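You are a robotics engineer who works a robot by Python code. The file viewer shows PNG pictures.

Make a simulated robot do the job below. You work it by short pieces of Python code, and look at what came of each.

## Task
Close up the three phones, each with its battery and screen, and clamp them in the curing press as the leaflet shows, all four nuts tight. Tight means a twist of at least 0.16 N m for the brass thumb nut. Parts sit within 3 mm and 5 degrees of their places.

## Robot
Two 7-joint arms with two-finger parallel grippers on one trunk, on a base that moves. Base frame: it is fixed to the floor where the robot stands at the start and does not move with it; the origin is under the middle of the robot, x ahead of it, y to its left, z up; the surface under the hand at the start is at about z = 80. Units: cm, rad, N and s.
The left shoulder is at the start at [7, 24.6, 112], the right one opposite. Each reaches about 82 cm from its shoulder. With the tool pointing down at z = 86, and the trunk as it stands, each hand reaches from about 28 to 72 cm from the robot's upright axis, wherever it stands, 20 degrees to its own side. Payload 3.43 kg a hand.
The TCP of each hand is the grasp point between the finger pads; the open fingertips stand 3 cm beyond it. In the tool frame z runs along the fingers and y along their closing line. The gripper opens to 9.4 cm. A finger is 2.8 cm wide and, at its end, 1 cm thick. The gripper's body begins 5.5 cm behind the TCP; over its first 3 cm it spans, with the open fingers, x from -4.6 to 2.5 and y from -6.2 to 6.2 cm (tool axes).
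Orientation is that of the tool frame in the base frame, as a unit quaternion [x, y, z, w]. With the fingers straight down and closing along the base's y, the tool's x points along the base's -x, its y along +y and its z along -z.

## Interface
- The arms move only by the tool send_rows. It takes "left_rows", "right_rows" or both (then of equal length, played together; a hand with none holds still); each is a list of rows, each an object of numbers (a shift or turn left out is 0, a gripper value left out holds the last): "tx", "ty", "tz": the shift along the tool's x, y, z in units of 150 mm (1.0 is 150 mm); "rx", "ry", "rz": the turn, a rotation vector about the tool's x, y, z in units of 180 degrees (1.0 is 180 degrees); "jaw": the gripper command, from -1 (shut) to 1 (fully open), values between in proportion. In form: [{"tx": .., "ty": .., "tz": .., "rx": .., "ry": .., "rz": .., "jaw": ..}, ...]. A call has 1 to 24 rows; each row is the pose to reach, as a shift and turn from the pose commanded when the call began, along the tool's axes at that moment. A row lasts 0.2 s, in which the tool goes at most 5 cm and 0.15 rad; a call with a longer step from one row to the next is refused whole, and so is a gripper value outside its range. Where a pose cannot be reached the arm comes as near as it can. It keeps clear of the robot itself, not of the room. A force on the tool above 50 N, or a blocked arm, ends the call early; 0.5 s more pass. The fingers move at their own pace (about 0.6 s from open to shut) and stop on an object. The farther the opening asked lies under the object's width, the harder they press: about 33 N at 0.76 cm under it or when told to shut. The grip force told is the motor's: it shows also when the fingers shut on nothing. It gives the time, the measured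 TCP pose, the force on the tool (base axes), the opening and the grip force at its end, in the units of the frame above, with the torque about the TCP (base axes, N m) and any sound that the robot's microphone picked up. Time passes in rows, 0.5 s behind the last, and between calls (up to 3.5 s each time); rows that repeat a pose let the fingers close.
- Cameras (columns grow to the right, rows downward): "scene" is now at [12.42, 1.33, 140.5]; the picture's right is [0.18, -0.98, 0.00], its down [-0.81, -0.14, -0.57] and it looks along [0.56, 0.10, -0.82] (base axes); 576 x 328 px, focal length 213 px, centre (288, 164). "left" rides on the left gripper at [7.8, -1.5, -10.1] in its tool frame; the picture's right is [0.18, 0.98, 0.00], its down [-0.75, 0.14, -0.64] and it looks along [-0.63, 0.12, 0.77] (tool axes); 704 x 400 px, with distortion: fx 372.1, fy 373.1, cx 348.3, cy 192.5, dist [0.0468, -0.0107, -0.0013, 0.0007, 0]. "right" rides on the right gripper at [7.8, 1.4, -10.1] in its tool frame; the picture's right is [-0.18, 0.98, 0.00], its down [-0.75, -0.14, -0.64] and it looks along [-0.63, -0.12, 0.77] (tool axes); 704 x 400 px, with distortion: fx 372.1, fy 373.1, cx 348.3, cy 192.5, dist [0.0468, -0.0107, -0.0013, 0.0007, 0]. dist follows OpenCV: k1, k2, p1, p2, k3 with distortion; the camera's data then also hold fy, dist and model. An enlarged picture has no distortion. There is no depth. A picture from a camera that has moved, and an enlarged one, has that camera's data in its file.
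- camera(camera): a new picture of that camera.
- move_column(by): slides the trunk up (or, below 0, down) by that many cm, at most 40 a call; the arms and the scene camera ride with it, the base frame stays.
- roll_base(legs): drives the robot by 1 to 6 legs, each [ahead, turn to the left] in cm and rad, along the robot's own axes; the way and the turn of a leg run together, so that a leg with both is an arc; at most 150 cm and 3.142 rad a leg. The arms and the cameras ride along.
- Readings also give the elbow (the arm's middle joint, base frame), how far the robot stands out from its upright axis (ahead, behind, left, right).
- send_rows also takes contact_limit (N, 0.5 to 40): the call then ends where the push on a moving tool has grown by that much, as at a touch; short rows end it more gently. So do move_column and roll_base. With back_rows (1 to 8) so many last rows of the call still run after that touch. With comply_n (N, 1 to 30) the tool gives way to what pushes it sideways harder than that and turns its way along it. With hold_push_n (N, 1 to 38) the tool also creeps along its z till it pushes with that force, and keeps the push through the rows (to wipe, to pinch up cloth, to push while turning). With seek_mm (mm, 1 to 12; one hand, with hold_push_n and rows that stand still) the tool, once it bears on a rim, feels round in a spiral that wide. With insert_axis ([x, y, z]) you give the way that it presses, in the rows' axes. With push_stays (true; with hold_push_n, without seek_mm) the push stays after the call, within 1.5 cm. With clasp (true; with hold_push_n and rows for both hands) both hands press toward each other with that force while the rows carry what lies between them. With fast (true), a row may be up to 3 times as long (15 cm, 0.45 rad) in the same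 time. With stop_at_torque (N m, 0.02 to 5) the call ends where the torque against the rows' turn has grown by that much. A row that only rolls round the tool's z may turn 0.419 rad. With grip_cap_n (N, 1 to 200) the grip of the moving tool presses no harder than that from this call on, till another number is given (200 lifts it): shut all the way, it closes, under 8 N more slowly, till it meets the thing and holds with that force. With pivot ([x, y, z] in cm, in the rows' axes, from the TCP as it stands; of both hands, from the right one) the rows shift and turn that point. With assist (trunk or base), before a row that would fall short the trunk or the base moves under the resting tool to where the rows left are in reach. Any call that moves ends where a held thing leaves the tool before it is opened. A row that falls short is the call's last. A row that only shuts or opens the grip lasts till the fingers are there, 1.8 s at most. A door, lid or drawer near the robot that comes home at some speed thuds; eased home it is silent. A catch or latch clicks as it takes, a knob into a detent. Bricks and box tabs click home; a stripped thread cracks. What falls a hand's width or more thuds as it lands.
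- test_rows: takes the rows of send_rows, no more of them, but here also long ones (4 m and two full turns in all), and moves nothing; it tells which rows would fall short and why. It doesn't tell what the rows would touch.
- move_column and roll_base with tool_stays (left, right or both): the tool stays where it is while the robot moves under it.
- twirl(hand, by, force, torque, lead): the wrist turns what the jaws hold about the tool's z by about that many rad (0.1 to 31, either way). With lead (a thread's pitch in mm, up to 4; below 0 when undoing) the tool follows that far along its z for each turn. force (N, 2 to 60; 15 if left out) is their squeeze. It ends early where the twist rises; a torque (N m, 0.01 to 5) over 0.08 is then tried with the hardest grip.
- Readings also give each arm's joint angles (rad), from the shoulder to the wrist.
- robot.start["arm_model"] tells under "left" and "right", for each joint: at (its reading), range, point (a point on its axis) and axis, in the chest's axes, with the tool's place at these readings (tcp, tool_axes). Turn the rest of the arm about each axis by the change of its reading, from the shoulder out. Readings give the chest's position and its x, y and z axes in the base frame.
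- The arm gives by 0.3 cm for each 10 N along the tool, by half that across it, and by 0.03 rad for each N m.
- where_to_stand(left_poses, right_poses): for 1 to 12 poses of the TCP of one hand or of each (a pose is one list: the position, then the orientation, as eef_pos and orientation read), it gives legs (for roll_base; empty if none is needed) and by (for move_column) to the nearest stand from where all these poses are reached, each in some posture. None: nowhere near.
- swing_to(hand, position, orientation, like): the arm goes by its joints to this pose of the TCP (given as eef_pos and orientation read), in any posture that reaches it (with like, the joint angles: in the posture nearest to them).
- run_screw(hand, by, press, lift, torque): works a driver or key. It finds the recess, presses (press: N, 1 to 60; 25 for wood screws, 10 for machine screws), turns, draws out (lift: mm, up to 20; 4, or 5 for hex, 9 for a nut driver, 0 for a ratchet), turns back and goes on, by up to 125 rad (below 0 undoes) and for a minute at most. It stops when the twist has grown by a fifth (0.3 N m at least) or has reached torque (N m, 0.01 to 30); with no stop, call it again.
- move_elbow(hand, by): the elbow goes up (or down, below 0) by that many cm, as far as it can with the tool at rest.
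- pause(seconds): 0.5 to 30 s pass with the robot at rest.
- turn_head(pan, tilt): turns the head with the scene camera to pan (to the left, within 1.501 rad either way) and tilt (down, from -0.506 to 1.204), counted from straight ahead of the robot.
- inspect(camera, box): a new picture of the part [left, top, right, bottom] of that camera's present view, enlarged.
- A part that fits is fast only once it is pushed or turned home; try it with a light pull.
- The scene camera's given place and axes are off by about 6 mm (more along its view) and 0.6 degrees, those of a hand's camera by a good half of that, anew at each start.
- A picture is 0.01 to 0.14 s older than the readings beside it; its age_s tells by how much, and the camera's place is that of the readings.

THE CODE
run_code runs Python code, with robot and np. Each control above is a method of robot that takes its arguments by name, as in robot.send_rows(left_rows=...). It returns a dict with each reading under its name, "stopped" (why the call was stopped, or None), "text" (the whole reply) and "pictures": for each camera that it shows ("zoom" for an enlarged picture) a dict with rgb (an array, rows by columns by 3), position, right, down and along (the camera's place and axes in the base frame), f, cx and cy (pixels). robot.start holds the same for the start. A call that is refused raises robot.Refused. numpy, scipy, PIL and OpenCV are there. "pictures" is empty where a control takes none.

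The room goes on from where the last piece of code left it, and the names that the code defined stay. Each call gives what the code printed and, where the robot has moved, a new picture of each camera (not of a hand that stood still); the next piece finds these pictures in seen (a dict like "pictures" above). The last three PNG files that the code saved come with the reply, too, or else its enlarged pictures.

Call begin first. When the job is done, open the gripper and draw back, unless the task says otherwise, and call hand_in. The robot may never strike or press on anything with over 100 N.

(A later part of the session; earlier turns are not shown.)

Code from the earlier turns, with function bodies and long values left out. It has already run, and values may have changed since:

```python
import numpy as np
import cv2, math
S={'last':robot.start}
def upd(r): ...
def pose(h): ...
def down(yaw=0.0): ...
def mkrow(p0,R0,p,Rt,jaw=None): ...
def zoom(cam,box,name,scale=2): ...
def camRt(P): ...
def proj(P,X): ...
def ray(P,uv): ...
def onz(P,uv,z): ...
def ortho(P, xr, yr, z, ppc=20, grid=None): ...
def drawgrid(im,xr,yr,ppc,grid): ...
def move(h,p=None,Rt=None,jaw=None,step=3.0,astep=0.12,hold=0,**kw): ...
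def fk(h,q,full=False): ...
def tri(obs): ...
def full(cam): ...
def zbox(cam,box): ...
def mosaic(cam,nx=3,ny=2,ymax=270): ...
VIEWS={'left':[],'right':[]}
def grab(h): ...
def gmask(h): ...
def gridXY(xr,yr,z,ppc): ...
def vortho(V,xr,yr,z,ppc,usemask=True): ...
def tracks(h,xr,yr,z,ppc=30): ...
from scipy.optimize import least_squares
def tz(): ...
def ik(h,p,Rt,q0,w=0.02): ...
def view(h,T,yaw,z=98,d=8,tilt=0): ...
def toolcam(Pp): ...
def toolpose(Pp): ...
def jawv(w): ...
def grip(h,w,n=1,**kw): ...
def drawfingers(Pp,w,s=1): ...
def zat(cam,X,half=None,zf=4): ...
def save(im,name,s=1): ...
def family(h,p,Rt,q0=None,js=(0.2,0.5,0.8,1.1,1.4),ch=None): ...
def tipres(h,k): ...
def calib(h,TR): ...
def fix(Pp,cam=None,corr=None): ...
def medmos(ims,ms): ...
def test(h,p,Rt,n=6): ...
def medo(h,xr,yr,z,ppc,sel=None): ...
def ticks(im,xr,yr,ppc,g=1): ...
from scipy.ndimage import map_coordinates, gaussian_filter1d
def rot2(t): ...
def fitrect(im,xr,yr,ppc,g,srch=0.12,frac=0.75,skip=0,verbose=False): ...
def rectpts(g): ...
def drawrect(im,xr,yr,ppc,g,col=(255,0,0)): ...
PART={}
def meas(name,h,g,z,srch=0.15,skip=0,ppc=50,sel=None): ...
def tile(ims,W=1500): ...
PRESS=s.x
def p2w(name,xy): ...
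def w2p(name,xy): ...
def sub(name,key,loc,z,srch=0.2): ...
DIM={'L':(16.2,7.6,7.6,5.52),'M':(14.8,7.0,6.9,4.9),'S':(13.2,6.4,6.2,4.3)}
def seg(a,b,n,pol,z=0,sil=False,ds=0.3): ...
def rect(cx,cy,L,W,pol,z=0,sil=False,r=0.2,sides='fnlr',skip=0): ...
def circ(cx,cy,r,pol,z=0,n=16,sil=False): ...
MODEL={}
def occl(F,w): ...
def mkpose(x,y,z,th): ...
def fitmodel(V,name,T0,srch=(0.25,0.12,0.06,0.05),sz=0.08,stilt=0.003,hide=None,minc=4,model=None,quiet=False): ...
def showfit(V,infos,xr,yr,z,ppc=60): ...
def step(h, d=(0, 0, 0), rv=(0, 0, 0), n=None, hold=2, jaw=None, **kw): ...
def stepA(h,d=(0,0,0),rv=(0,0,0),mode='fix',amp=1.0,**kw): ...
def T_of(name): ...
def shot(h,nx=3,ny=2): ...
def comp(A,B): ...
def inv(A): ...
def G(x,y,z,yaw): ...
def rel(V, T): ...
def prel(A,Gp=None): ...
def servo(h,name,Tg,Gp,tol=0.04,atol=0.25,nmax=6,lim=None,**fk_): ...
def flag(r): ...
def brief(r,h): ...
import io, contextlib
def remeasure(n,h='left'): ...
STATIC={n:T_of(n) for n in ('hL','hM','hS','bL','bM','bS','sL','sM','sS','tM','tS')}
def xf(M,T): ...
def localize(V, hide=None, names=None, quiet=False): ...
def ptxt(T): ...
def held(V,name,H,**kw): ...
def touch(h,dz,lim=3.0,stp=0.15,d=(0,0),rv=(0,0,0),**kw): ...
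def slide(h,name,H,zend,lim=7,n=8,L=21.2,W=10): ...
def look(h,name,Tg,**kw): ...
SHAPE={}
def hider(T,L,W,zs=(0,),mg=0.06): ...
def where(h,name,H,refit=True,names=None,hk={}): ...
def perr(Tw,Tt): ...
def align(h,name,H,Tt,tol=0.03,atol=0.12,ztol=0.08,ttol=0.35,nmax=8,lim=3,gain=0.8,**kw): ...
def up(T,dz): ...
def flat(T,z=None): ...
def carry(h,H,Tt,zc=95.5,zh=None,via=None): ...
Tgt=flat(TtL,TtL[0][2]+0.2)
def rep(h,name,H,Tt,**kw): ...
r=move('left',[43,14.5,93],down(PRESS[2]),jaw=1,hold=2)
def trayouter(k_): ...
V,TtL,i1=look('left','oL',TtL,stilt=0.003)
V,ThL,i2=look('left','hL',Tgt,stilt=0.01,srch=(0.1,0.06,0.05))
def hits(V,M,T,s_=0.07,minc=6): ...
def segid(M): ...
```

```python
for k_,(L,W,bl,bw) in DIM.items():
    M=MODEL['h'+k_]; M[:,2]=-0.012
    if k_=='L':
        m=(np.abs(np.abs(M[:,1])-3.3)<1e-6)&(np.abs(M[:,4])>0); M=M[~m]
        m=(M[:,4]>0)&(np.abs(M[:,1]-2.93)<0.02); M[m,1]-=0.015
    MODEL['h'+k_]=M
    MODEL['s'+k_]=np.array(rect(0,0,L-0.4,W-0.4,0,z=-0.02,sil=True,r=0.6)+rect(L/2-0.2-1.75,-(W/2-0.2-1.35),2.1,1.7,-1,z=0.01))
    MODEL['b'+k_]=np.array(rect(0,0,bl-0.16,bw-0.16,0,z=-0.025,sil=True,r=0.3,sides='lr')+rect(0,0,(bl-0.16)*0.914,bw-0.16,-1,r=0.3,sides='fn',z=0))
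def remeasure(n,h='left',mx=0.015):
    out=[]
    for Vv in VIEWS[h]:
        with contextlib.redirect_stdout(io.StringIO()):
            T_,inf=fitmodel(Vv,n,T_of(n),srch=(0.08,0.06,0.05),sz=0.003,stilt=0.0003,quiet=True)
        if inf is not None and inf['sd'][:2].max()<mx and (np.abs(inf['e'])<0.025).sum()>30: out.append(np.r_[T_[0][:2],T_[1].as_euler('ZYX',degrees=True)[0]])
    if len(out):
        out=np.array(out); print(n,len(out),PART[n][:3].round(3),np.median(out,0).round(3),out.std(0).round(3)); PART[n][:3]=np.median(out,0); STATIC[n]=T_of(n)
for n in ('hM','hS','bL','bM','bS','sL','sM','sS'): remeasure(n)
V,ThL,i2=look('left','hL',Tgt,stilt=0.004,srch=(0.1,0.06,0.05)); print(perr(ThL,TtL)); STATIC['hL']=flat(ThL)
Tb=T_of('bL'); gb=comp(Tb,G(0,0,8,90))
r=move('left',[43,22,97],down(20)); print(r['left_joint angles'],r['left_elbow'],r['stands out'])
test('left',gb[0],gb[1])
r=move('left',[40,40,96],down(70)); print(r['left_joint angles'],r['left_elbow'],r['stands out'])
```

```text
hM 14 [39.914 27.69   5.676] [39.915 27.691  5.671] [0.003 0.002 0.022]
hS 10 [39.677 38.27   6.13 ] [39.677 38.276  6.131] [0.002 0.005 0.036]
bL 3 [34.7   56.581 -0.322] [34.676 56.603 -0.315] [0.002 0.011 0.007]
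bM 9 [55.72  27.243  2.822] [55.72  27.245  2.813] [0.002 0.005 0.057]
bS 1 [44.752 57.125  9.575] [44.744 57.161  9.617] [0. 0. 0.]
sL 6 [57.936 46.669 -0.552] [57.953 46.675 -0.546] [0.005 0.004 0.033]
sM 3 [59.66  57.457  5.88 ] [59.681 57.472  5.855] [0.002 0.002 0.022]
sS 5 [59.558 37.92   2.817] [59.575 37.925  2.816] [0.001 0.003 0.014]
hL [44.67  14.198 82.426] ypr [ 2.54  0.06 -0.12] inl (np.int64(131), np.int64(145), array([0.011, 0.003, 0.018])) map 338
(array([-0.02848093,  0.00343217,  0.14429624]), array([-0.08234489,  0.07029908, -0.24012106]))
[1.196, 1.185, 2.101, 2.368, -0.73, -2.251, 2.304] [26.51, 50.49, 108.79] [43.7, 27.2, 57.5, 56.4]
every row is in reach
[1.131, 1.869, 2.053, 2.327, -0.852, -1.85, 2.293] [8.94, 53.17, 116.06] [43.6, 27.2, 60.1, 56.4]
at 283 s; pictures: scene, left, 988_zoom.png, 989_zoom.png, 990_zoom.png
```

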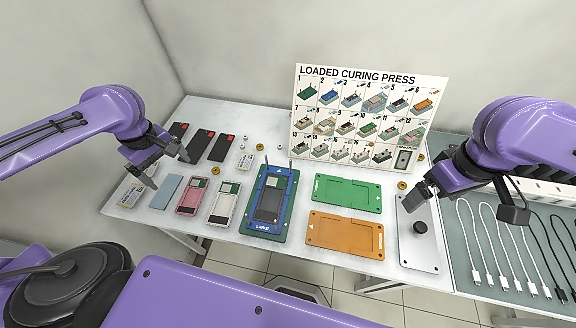

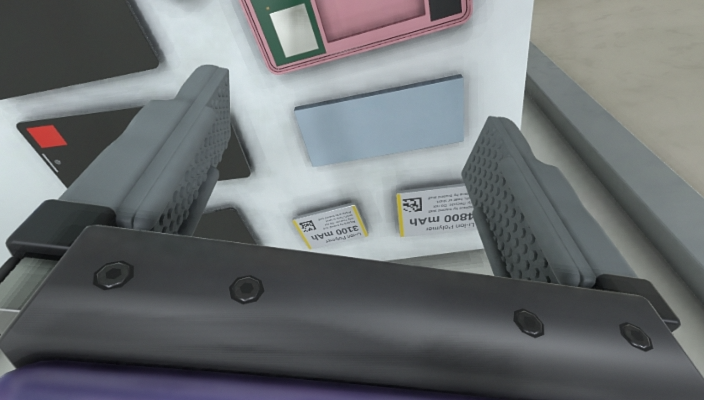

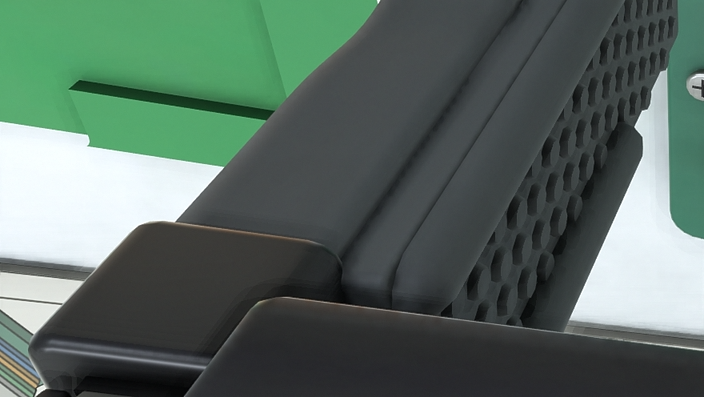

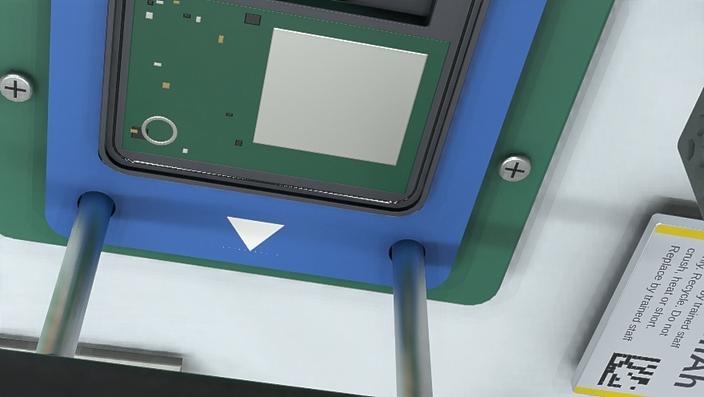

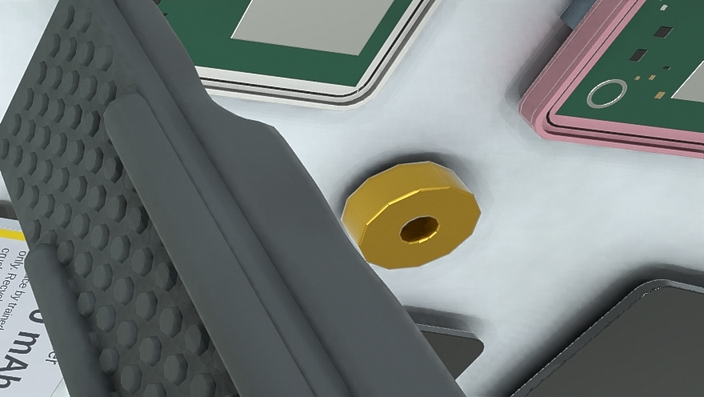

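```python
Tb=T_of('bL'); gb=comp(Tb,G(0,0,8,90))
r=move('left',gb[0]+[0,-3,4],gb[1]); r=move('left',gb[0],gb[1],jaw=jawv(2.0),contact_limit=6); print(r['left_joint angles'],r['left_elbow'],r['stands out'])
V,T,info=servo('left','bL',Tb,G(0,0,3.7,90),tol=0.15,atol=0.4,lim=4,srch=(0.14,0.08,0.05))
r=touch('left',1.0,2.5,0.05)
V=shot('left'); T,info=fitmodel(V,'bL',Tb,srch=(0.14,0.08,0.05)); print(prel(rel(V,T),G(0,0,0,90)))
r=step('left',(0,0,-0.08),n=1,hold=4); brief(r,'left')
V=shot('left'); T,info=fitmodel(V,'bL',Tb,srch=(0.14,0.08,0.05)); print(prel(rel(V,T),G(0,0,0,90)))
save(showfit(V,[info],(28,42),(50,64),80.99,50),'a.png')
r=step('left',(0,0,1.0)); r=grip('left',8.5,3)
```

```text
[1.187, 2.094, 1.689, 2.021, -1.038, -1.548, 1.943] [3.15, 51.1, 116.94] [43.7, 27.2, 62.2, 56.4]
  err [ 0.021  0.042 -4.283] [-0.05 -0.39  0.33] inl 32 / 32
  err [-0.07  -0.136 -0.042] [-0.18  0.02 -0.23] inl 21 / 21
STOPPED: stopped in row 18 (left hand): the force on the tool changed by as much as was asked; the commanded pose now l
left p [34.96, 56.68, 84.04] F [-0.6, 0.4, 0.2] M [-0.03, -0.01, -0.01] w 2.05 gf 0.1
bL c [34.741 56.524 80.988] ypr [-0.26 -0.   -0.  ] n 19 / 20 inl 19 med 0.0 sd [0.01  0.018 0.017] 0.36
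pos [0.133 0.119 3.08 ] rot [ 0.1  -0.03  0.21]
left p [34.96, 56.68, 84.04] F [-0.5, 0.6, 3.0] M [-0.04, 0.03, -0.03] w 2.06 gf 0.1
bL c [34.74  56.521 80.985] ypr [-0.32 -0.   -0.  ] n 19 / 20 inl 19 med 0.0 sd [0.01  0.018 0.017] 0.36
pos [0.131 0.123 3.074] rot [ 0.1  -0.03  0.28]
at 297 s; pictures: scene, left, a.png
```

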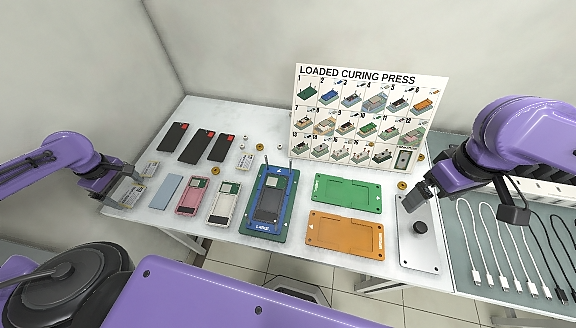

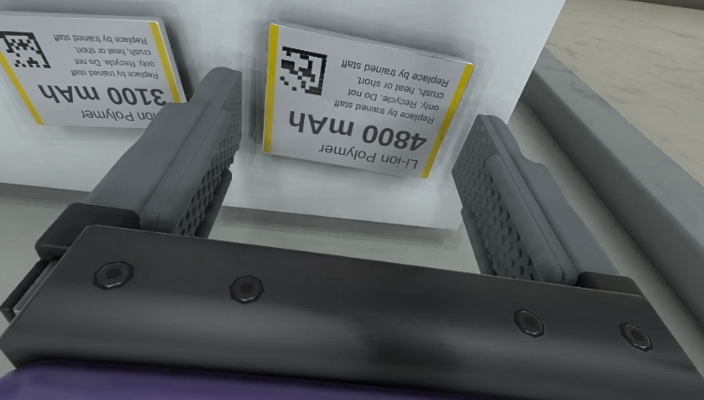

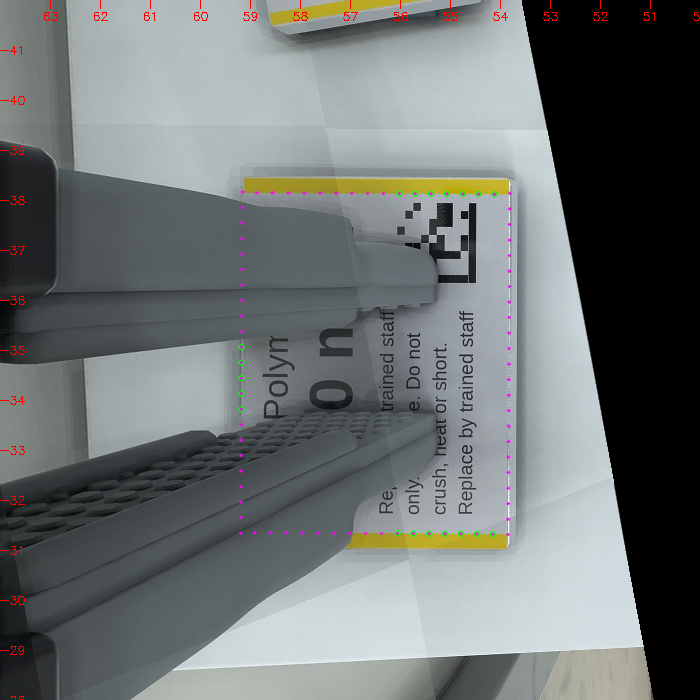

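```python
TIP=3.08
SB=(0.14,0.08,0.05)
V,T,info=servo('left','bL',Tb,G(0,0,TIP-0.25,89.8),tol=0.05,atol=0.4,lim=3,srch=SB)
r=grip('left',0,2,grip_cap_n=12); r=grip('left',0,3); brief(r,'left')
V=shot('left'); T,info=fitmodel(V,'bL',T,stilt=0.005,srch=SB); H=inv(rel(V,T)); print(prel(inv(H),G(0,0,0,90)))
del STATIC['bL']
r=step('left',(0,0,1.5),n=5,hold=3); brief(r,'left')
V=shot('left'); T,H,info=held(V,'bL',H,srch=SB,stilt=0.005); print(prel(inv(H),G(0,0,0,90)))
save(showfit(V,[info],(28,42),(50,64),T[0][2],55),'a.png')
```

```text
err [-0.113 -0.134 -1.08 ] [-0.13 -0.   -0.53] inl 53 / 55
  err [-0.006  0.098 -0.011] [-0.08  0.04 -0.02] inl 54 / 55
  err [-0.08  -0.027 -0.003] [-0.12  0.04  0.  ] inl 54 / 55
  err [ 0.014 -0.021  0.013] [ 0.    0.03 -0.03] inl 54 / 55
left p [34.74, 56.65, 83.91] F [0.3, -0.2, -0.2] M [0.0, -0.04, 0.0] w 7.43 gf 9.8
bL c [34.673 56.637 80.953] ypr [-0.53  0.01 -0.03] n 52 / 55 inl 52 med 0.0 sd [0.004 0.013 0.011] 0.11
pos [0.004 0.039 2.87 ] rot [ 0.01 -0.01 -0.1 ]
left p [34.73, 56.66, 85.33] F [-0.6, 0.0, -0.3] M [0.02, -0.01, 0.02] w 7.43 gf 10.0
pos [0.007 0.044 2.867] rot [ 0.02  0.04 -0.12]
at 303 s; pictures: scene, left, a.png
```

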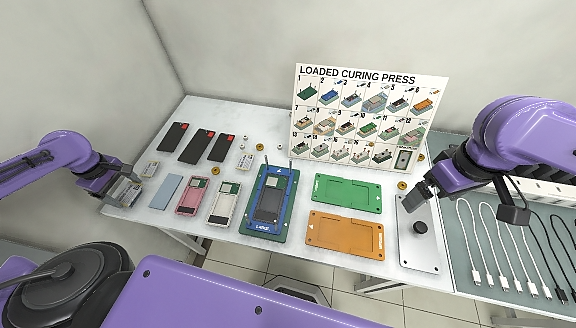

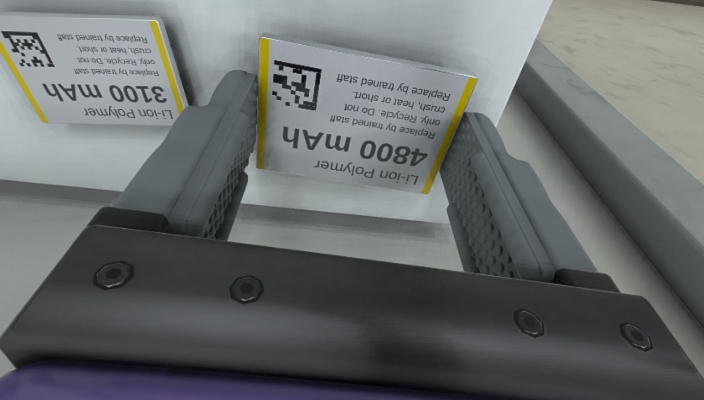

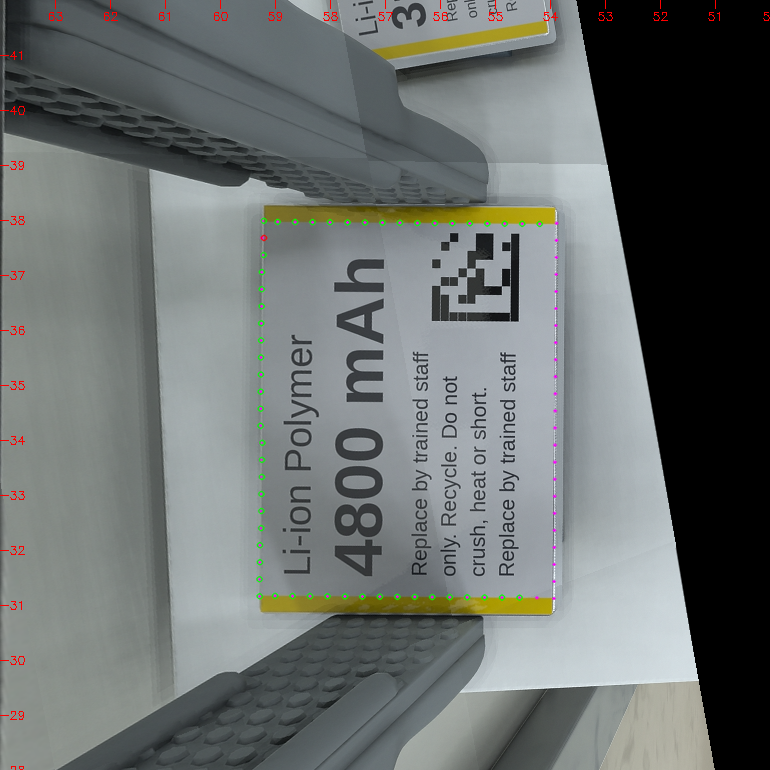

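```python
def jp(r,h): print('  q',r[h+'_joint angles'],'elbow',r[h+'_elbow'],'out',r['stands out'])
p,Rt=pose('left')
r=move('left',[p[0],p[1]-1,95.5],Rt,step=2); jp(r,'left')
r=move('left',[43.9,24,95.5],down(45),step=2.0,astep=0.08); jp(r,'left')
r=upd(robot.move_elbow(hand='left',by=22)); flag(r); jp(r,'left'); brief(r,'left')
TbayL=comp(STATIC['hL'],mkpose(-0.8,0,0,0)); tg=comp(TbayL,inv(H))
test('left',[tg[0][0],tg[0][1],95.5],tg[1])
```

```text
q [1.173, 2.157, 1.88, 2.07, -0.862, -1.733, 2.03] elbow [1.5, 50.42, 118.31] out [43.7, 27.2, 61.2, 56.4]
  q [1.161, 1.255, 2.091, 2.339, -0.813, -2.168, 2.594] elbow [24.85, 51.18, 108.92] out [43.7, 27.2, 58.5, 56.4]
  q [2.826, 0.815, 0.307, 2.339, -0.74, -1.201, 1.976] elbow [22.85, 44.95, 130.71] out [43.7, 27.2, 52.8, 56.5]
left p [43.88, 24.22, 95.83] F [0.4, 0.3, -0.9] M [0.02, -0.01, 0.01] w 7.43 gf 9.9
every row is in reach
at 311 s; pictures: scene, left
```

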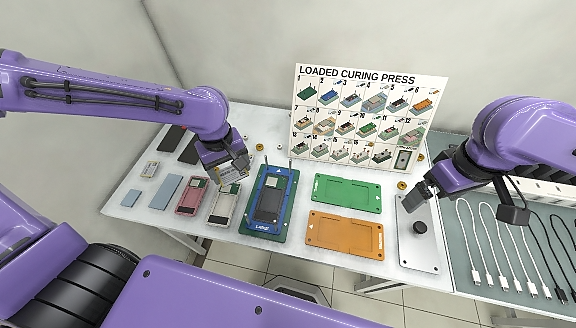

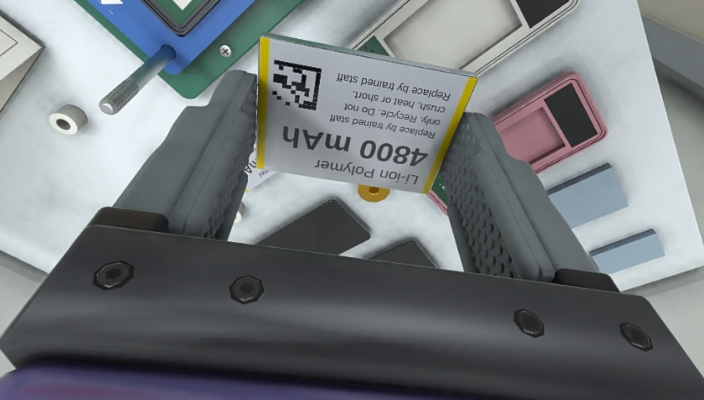

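```python
r=move('left',[tg[0][0],tg[0][1]+1,95.5],tg[1],step=2,astep=0.08,hold=2); jp(r,'left')
def relook(h,name,hname,H,Tg,srch=(0.08,0.06,0.05),**kw):
    V=shot(h); Th_=comp(toolpose(V['full']),H); hd=hider(Th_,*SHAPE[hname]) if hname else None
    tool,Tm,inf2=localize(V,hd,quiet=True); T,info=fitmodel(V,name,comp(Tm,Tg),quiet=True,hide=hd,srch=srch,**{'sz':0.02,'stilt':0.001,**kw}); Tw=comp(inv(Tm),T)
    print(name,ptxt(Tw),'inl',None if info is None else (int((np.abs(info['e'])<0.025).sum()),int(info['ok'].sum()),info['sd'][:3].round(3)),'map',int((np.abs(inf2['e'])<0.025).sum())); return V,Tw,info
V,Tw,info=relook('left','hL','bL',H,STATIC['hL']); a=showfit(V,[info],(33,56),(7,22),82.42,40)
r=move('left',[tg[0][0],tg[0][1]+1,91],tg[1],step=1.5,hold=2,contact_limit=4)
V,Tw2,info=relook('left','hL','bL',H,STATIC['hL']); b=showfit(V,[info],(33,56),(7,22),82.42,40)
save(np.hstack([a,b]),'a.png')
```

```text
q [2.758, 0.354, 0.463, 2.279, -0.463, -0.908, 2.73] elbow [26.88, 33.33, 136.72] out [43.7, 27.2, 40.5, 56.3]
hL [44.67  14.163 82.444] ypr [2.72 0.01 0.  ] inl (65, 74, array([0.004, 0.019, 0.011])) map 266
hL [44.667 14.18  82.438] ypr [ 2.71  0.   -0.  ] inl (77, 79, array([0.003, 0.013, 0.008])) map 268
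at 316 s; pictures: scene, left, a.png
```

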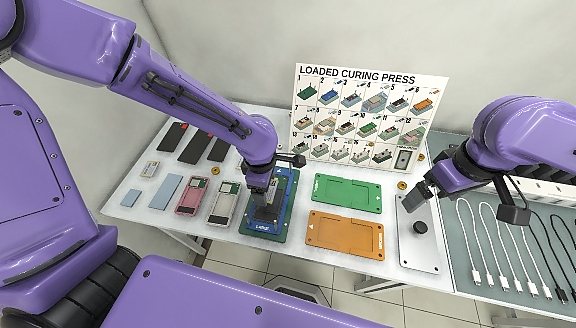

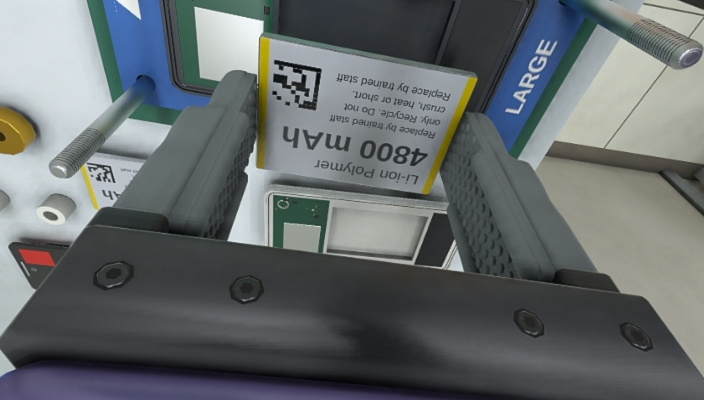

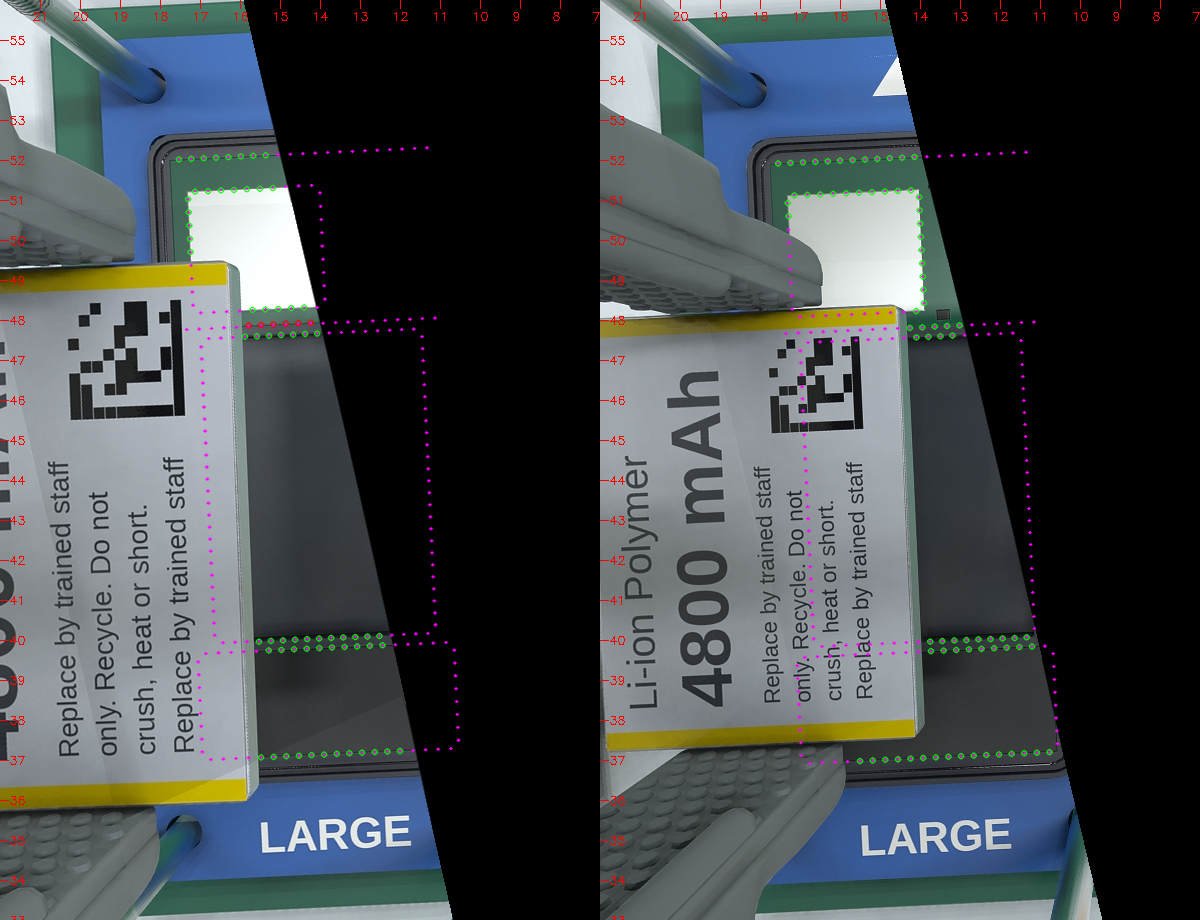

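```python
STATIC['hL']=mkpose(44.668,14.19,82.435,2.71); TbayL=comp(STATIC['hL'],mkpose(-0.8,0,0,0))
hk=dict(srch=(0.08,0.05),stilt=0.003)
V,tool,Tw,H=align('left','bL',H,up(TbayL,2.5),tol=0.15,atol=0.5,ztol=0.3,ttol=0.6,hk=hk)
V,tool,Tw,H=align('left','bL',H,up(TbayL,0.62),tol=0.035,atol=0.28,ttol=0.5,hk=hk)
r=touch('left',0.7,2.5,0.04)
V,tool,Tw,H=rep('left','bL',H,TbayL,hk=hk)
save(showfit(V,V['infos'],(35,54),(7,24),82.5,50),'a.png')
```

```text
off [-0.071  0.994  3.128] [-0.13  0.19 -0.02] | H pos [0.004 0.063 2.865] rot [ 0.000e+00 -2.000e-02  8.998e+01] | map (np.int64(267), array([0.002, 0.004, 0.004]))
  off [0.004 0.044 0.012] [-0.12  0.23 -0.02] | H pos [0.004 0.055 2.866] rot [-1.000e-02 -4.000e-02  8.996e+01] | map (np.int64(167), array([0.003, 0.003, 0.003]))
  off [0.004 0.044 1.893] [-0.12  0.23 -0.01] | H pos [0.003 0.055 2.866] rot [-1.000e-02 -4.000e-02  8.994e+01] | map (np.int64(167), array([0.003, 0.003, 0.003]))
  off [-0.054 -0.066 -0.07 ] [ 0.54 -0.15  0.02] | H pos [0.003 0.054 2.866] rot [-1.000e-02 -4.000e-02  8.995e+01] | map (np.int64(162), array([0.003, 0.003, 0.003]))
  off [-0.066  0.045  0.08 ] [ 0.1  -0.26  0.03] | H pos [0.003 0.053 2.867] rot [-1.000e-02 -5.000e-02  8.994e+01] | map (np.int64(166), array([0.003, 0.003, 0.003]))
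  off [0.059 0.038 0.033] [-0.05  0.24  0.03] | H pos [0.003 0.053 2.867] rot [-1.000e-02 -5.000e-02  8.994e+01] | map (np.int64(167), array([0.003, 0.003, 0.003]))
  off [-0.032 -0.007 -0.003] [0.02 0.24 0.02] | H pos [0.003 0.053 2.867] rot [-1.000e-02 -5.000e-02  8.994e+01] | map (np.int64(162), array([0.003, 0.003, 0.003]))
STOPPED: stopped in row 12 (left hand): the force on the tool changed by as much as was asked; the commanded pose now l
left p [43.83, 14.2, 85.65] F [-0.4, -0.2, -0.1] M [-0.03, 0.02, 0.0] w 7.43 gf 9.8
  off [-0.042  0.047  0.212] [0.03 0.21 0.07] | H pos [0.003 0.053 2.867] rot [-1.000e-02 -5.000e-02  8.994e+01] | map 145
at 325 s; pictures: scene, left, a.png
```

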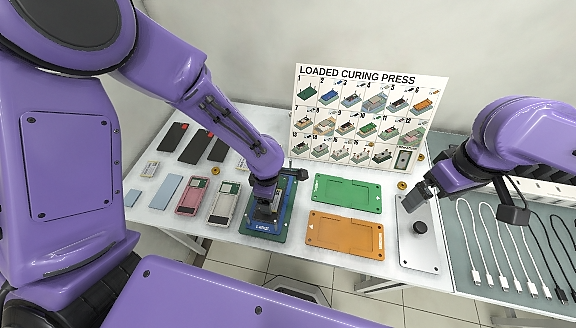

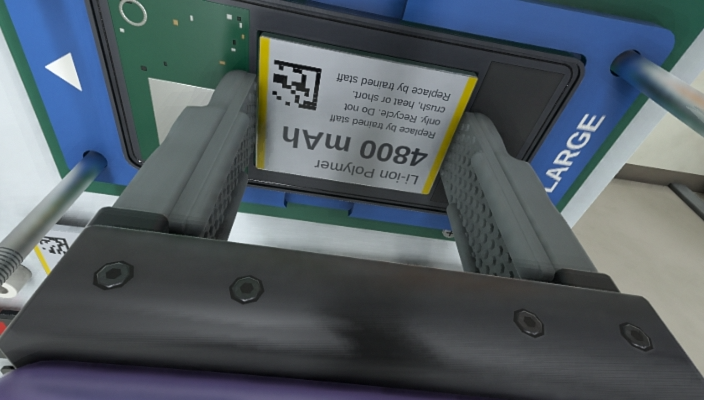

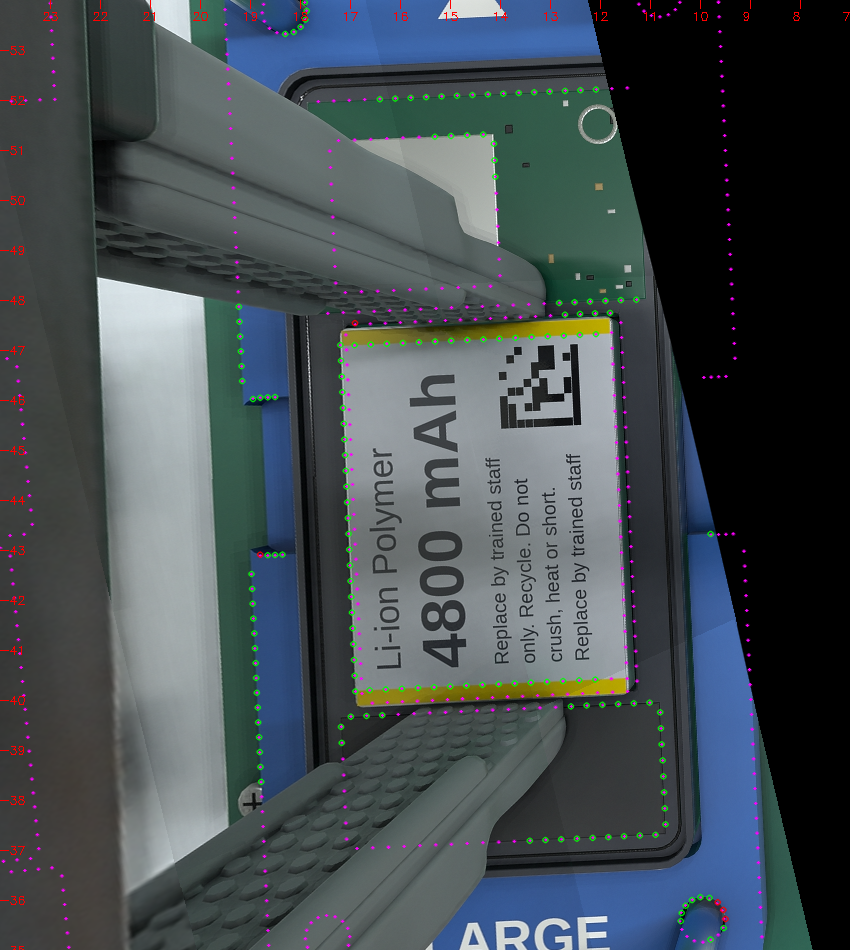

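```python
r=grip('left',8.1,3); brief(r,'left')
r=step('left',(0,0,2.5),n=4,contact_limit=4); r=grip('left',9.4,2)
r=step('left',(0,-1,2))
MODEL['dL']=MODEL['hL'][~((np.abs(MODEL['hL'][:,0]+0.8)<3.81)&(np.abs(MODEL['hL'][:,1])<2.77))]
V,Tw,i1=relook('left','hL',None,H,STATIC['hL'])
V,TbL,i2=relook('left','bL',None,H,up(TbayL,-0.02),sz=0.2,stilt=0.02); print(perr(TbL,comp(Tw,mkpose(-0.8,0,0,0))))
save(showfit(V,[i1,i2],(35,54),(7,22),82.42,55),'a.png')
```

```text
left p [43.84, 14.19, 85.65] F [0.5, -0.2, 1.6] M [-0.01, -0.03, 0.02] w 8.13 gf 0.1
hL [44.669 14.194 82.431] ypr [ 2.54 -0.07 -0.  ] inl (192, 192, array([0.002, 0.004, 0.005])) map 274
bL [43.901 14.217 82.405] ypr [ 2.42 -0.28 -0.07] inl (55, 55, array([0.004, 0.018, 0.015])) map 274
(array([ 0.0342627 ,  0.05657475, -0.0247635 ]), array([-0.06766084, -0.21287721, -0.11124121]))
at 329 s; pictures: scene, left, a.png
```

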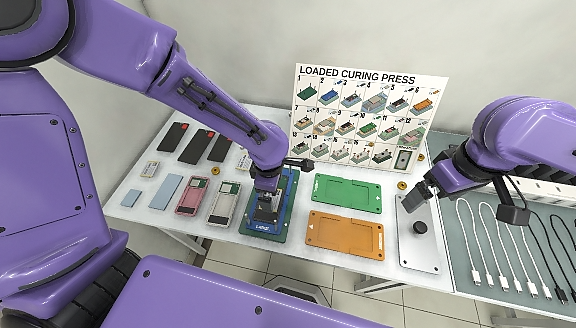

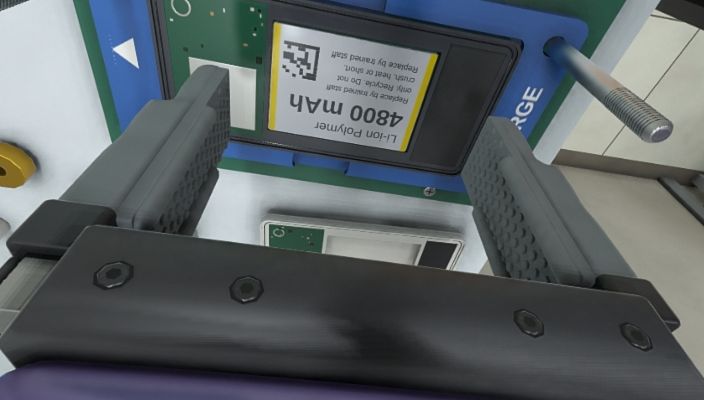

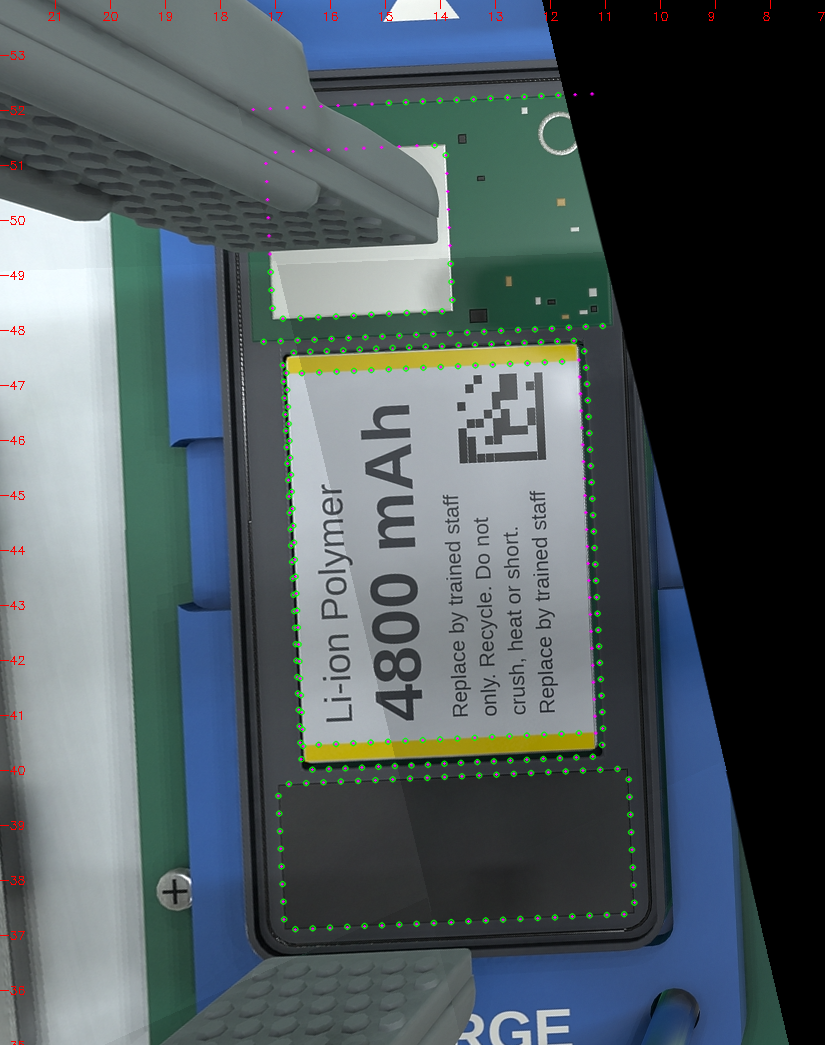

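```python
def survey(h,names,poses):
    res={n:[] for n in names}
    for (x,y,z,yaw) in poses:
        r=move(h,[x,y,z],down(yaw),jaw=1,hold=2,astep=0.12); V=shot(h)
        tool,Tm,inf2=localize(V,quiet=True,names=[n for n in STATIC if n not in names])
        for n in names:
            T,info=fitmodel(V,n,comp(Tm,STATIC[n]),quiet=True,srch=(0.12,0.06,0.05),sz=0.03,stilt=0.002); Tw=comp(inv(Tm),T)
            print(n,ptxt(Tw),int((np.abs(info['e'])<0.025).sum()),int(info['ok'].sum()),'sd',info['sd'][:3].round(3),np.degrees(info['sd'][5]).round(2),'map',int((np.abs(inf2['e'])<0.025).sum())); res[n].append(np.r_[Tw[0],Tw[1].as_euler('ZYX',degrees=True)[0]])
    for n in names: STATIC[n]=mkpose(*np.mean(res[n],0)); print('->',n,ptxt(STATIC[n]))
    return V
r=move('left',[44,13,94.5],pose('left')[1])
V=survey('left',['hL','oL'],[(43.5,12,94.5,60),(40,14.5,94.5,3)])
print(perr(STATIC['hL'],STATIC['oL'])); jp(S['last'],'left')
Ts=T_of('sL'); gs=comp(Ts,G(0,0,7,-0.15))
r=move('left',[52,36,96],gs[1]); r=move('left',gs[0],gs[1],jaw=jawv(8.1),contact_limit=6,hold=1); jp(r,'left')
V,T,info=servo('left','sL',Ts,G(0,0,4.0,-0.15),tol=0.1,atol=0.4,lim=3,srch=(0.2,0.1,0.05))
save(showfit(V,[info],(48,68),(38,56),80.88,45),'a.png')
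```

```text
hL [44.754 14.175 82.448] ypr [2.76 0.12 0.13] 184 202 sd [0.003 0.004 0.007] 0.04 map 144
oL [44.709 14.18  82.281] ypr [ 2.82 -0.01 -0.02] 111 125 sd [0.005 0.005 0.007] 0.03 map 144
hL [44.742 14.2   82.454] ypr [ 2.66  0.09 -0.01] 162 201 sd [0.007 0.002 0.012] 0.03 map 329
oL [44.705 14.198 82.278] ypr [ 2.78 -0.04 -0.04] 152 165 sd [0.006 0.002 0.007] 0.02 map 329
-> hL [44.748 14.188 82.451] ypr [2.71 0.   0.  ]
-> oL [44.707 14.189 82.28 ] ypr [2.8 0.  0. ]
(array([ 0.04108538, -0.0030479 ,  0.17132029]), array([ 0.       ,  0.       , -0.0882514]))
  q [2.627, 0.606, 0.632, 2.423, -0.766, -1.068, 1.562] elbow [28.14, 39.59, 132.34] out [43.7, 27.2, 47.3, 56.4]
  q [2.313, 1.035, 0.387, 1.518, -0.782, -1.309, 0.525] elbow [27.24, 49.11, 120.61] out [56.7, 27.2, 56.1, 56.3]
  err [ 0.15  -0.087 -2.922] [-0.04 -0.11 -0.27] inl 110 / 115
  err [ 0.1   -0.066  0.036] [-0.09 -0.07  0.21] inl 95 / 100
at 344 s; pictures: scene, left, a.png
```

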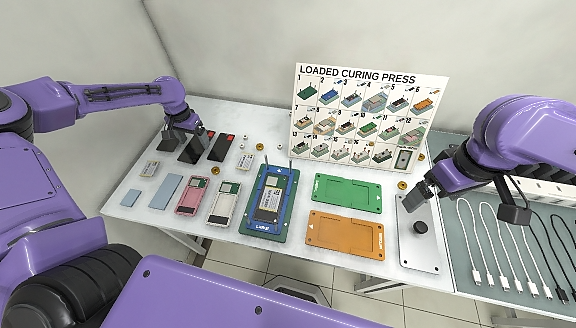

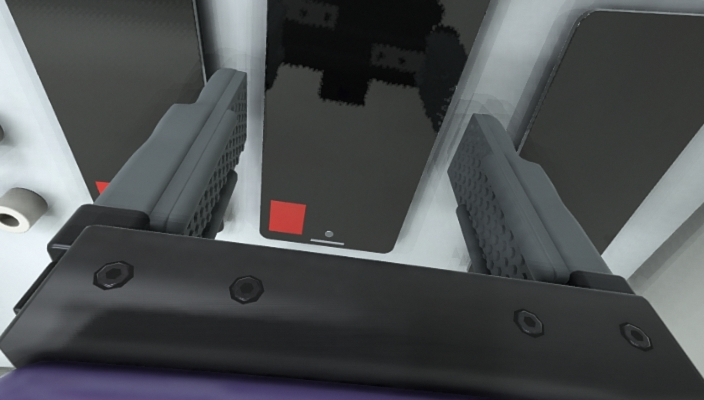

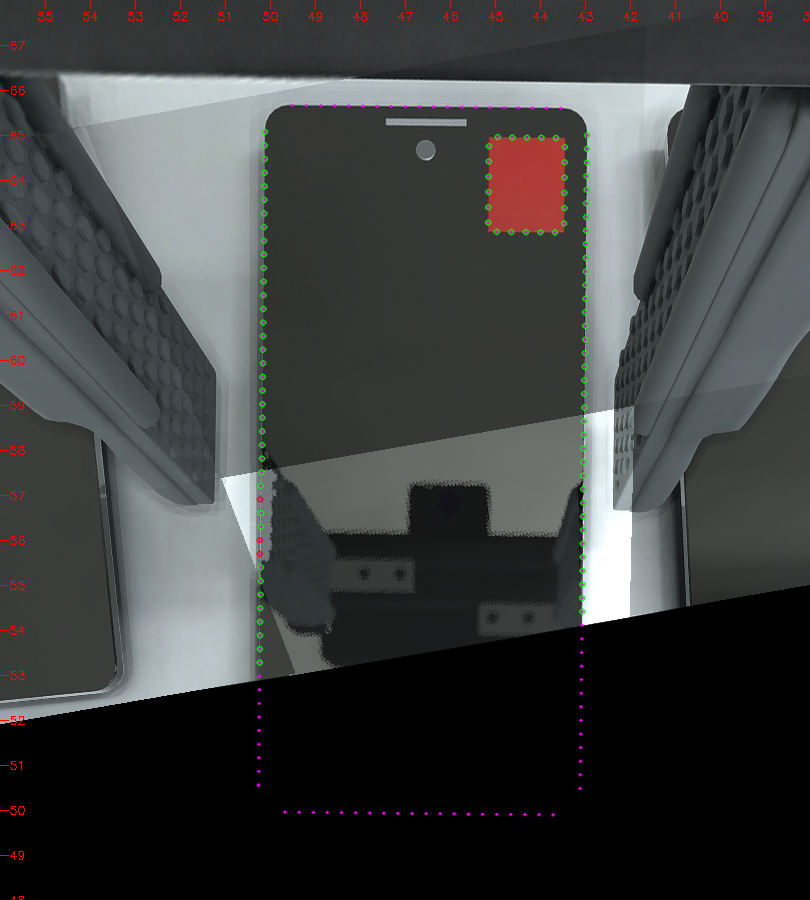

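```python
SS=(0.14,0.08,0.05)
def servo(h,name,Tg,Gp,tol=0.04,atol=0.25,nmax=6,lim=None,ztol=None,gain=0.8,**fk_):
    for it in range(nmax+1):
        V=shot(h); T,info=fitmodel(V,name,Tg,quiet=True,**fk_)
        if info is None: return V,T,info
        cur=toolpose(V['full']); tgt=comp(T,Gp); d=tgt[0]-cur[0]; rv=(tgt[1]*cur[1].inv()).as_rotvec()
        print('  err',d.round(3),np.degrees(rv).round(2),'inl',(np.abs(info['e'])<0.025).sum(),'/',info['ok'].sum())
        if (np.abs(d[:2]).max()<tol and abs(d[2])<(ztol or tol) and np.degrees(np.abs(rv)).max()<atol) or it==nmax: return V,T,info
        g=1 if np.abs(d).max()>0.25 else gain
        r=step(h,d*g,rv*g,**({'contact_limit':lim} if lim else {}))
        if r['stopped']: return V,T,info
V,T,info=servo('left','sL',Ts,G(0,0,TIP-0.17,-0.15),tol=0.08,ztol=0.02,atol=0.3,nmax=12,lim=3,srch=SS)
print(prel(rel(V,T)))
```

```text
err [ 0.227 -0.068 -1.054] [-0.07 -0.05  0.21] inl 88 / 100
  err [-0.131 -0.031  0.012] [-0.03  0.02  0.19] inl 88 / 89
  err [ 0.025 -0.086  0.026] [-0.06  0.06  0.21] inl 89 / 89
  err [-0.004  0.004 -0.08 ] [-0.05  0.06 -0.28] inl 89 / 89
  err [ 0.003 -0.    -0.072] [-0.05  0.06 -0.28] inl 88 / 89
  err [-0.01  -0.012  0.058] [0.36 0.15 0.21] inl 88 / 88
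  err [-0.025 -0.002 -0.049] [0.01 0.01 0.21] inl 88 / 89
  err [-0.015 -0.093 -0.024] [-0.1   0.01 -0.29] inl 89 / 89
  err [ 0.044  0.014 -0.022] [-0.05  0.05  0.2 ] inl 89 / 89
  err [ 0.012 -0.01   0.021] [-0.04  0.05  0.21] inl 88 / 89
  err [-0.095 -0.031  0.043] [-0.06 -0.01 -0.29] inl 88 / 89
  err [-0.015 -0.014 -0.067] [-0.05  0.05 -0.29] inl 87 / 89
  err [-0.022 -0.023  0.073] [0.01 0.   0.21] inl 88 / 88
pos [0.022 0.023 2.837] rot [-0.01 -0.01 -0.36]
at 354 s; pictures: scene, left, 1319_zoom.png, 1320_zoom.png, 1321_zoom.png
```

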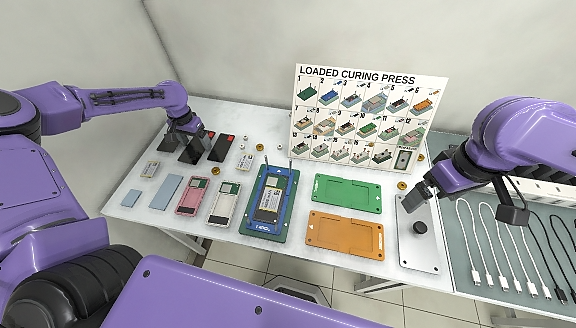

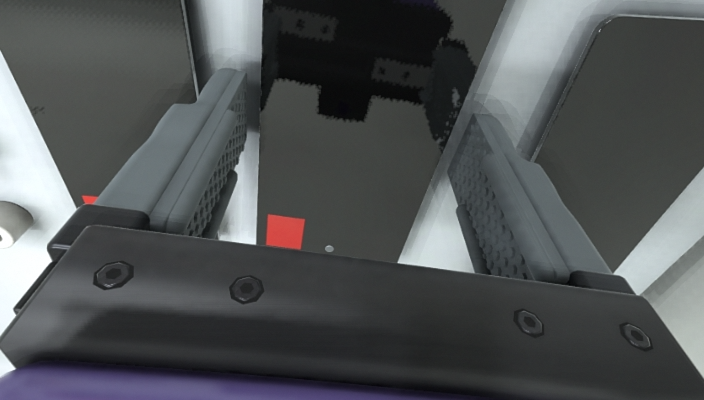

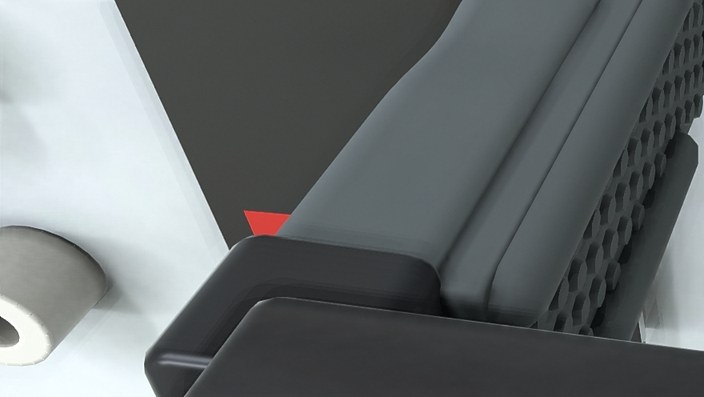

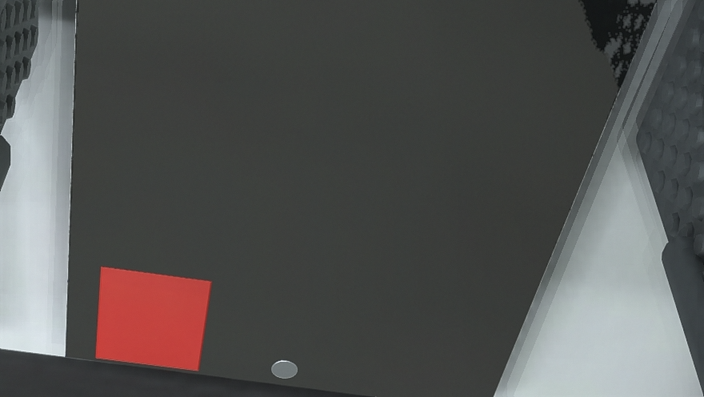

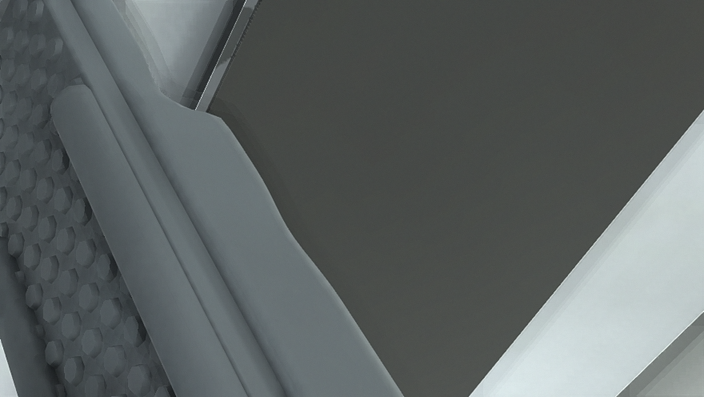

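```python
def trimz(h,name,Tg,zrel,tol=0.025,nmax=12,xy=(0,0),xytol=0.1,**fk_):
    for it in range(nmax):
        V=shot(h); T,info=fitmodel(V,name,Tg,quiet=True,**fk_); A=rel(V,T); print('  ',A[0].round(3),end='')
        e=np.array([xy[0],xy[1],zrel])-A[0]
        if abs(e[2])<tol and np.abs(e[:2]).max()<xytol: break
        e[:2]*=(np.abs(e[:2])>xytol*0.6)
        r=step(h,T[1].apply(e)*0.7,contact_limit=3)
    print(); return V,T,info
V,T,info=trimz('left','sL',Ts,TIP-0.175,srch=SS)
r=grip('left',0,2,grip_cap_n=14); r=grip('left',0,3); brief(r,'left')
V=shot('left'); T,info=fitmodel(V,'sL',T,stilt=0.003,srch=SS); H=inv(rel(V,T)); print(prel(inv(H)))
del STATIC['sL']
r=step('left',(0,0,1.0),n=5,hold=3); brief(r,'left')
V=shot('left'); T,H,info=held(V,'sL',H,srch=SS,stilt=0.01); print(prel(inv(H)))
save(showfit(V,[info],(50,68),(39,55),T[0][2],45),'a.png')
```

```text
[0.022 0.023 2.837]   [0.034 0.009 2.96 ]   [ 0.028 -0.004  2.844]   [-0.009 -0.084  2.913]
left p [58.04, 46.56, 83.75] F [1.1, -1.0, 0.6] M [-0.02, -0.02, 0.02] w 7.19 gf 12.4
sL c [57.951 46.533 80.829] ypr [-0.78  0.01  0.07] n 66 / 66 inl 66 med 0.0 sd [0.017 0.004 0.01 ] 0.04
pos [0.017 0.003 2.888] rot [-0.07 -0.01 -0.16]
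left p [57.94, 46.56, 84.82] F [0.7, 0.1, 0.2] M [-0.03, 0.02, 0.01] w 7.19 gf 12.3
pos [0.01  0.019 2.885] rot [-0.31 -0.02 -0.16]
at 360 s; pictures: scene, left, a.png
```

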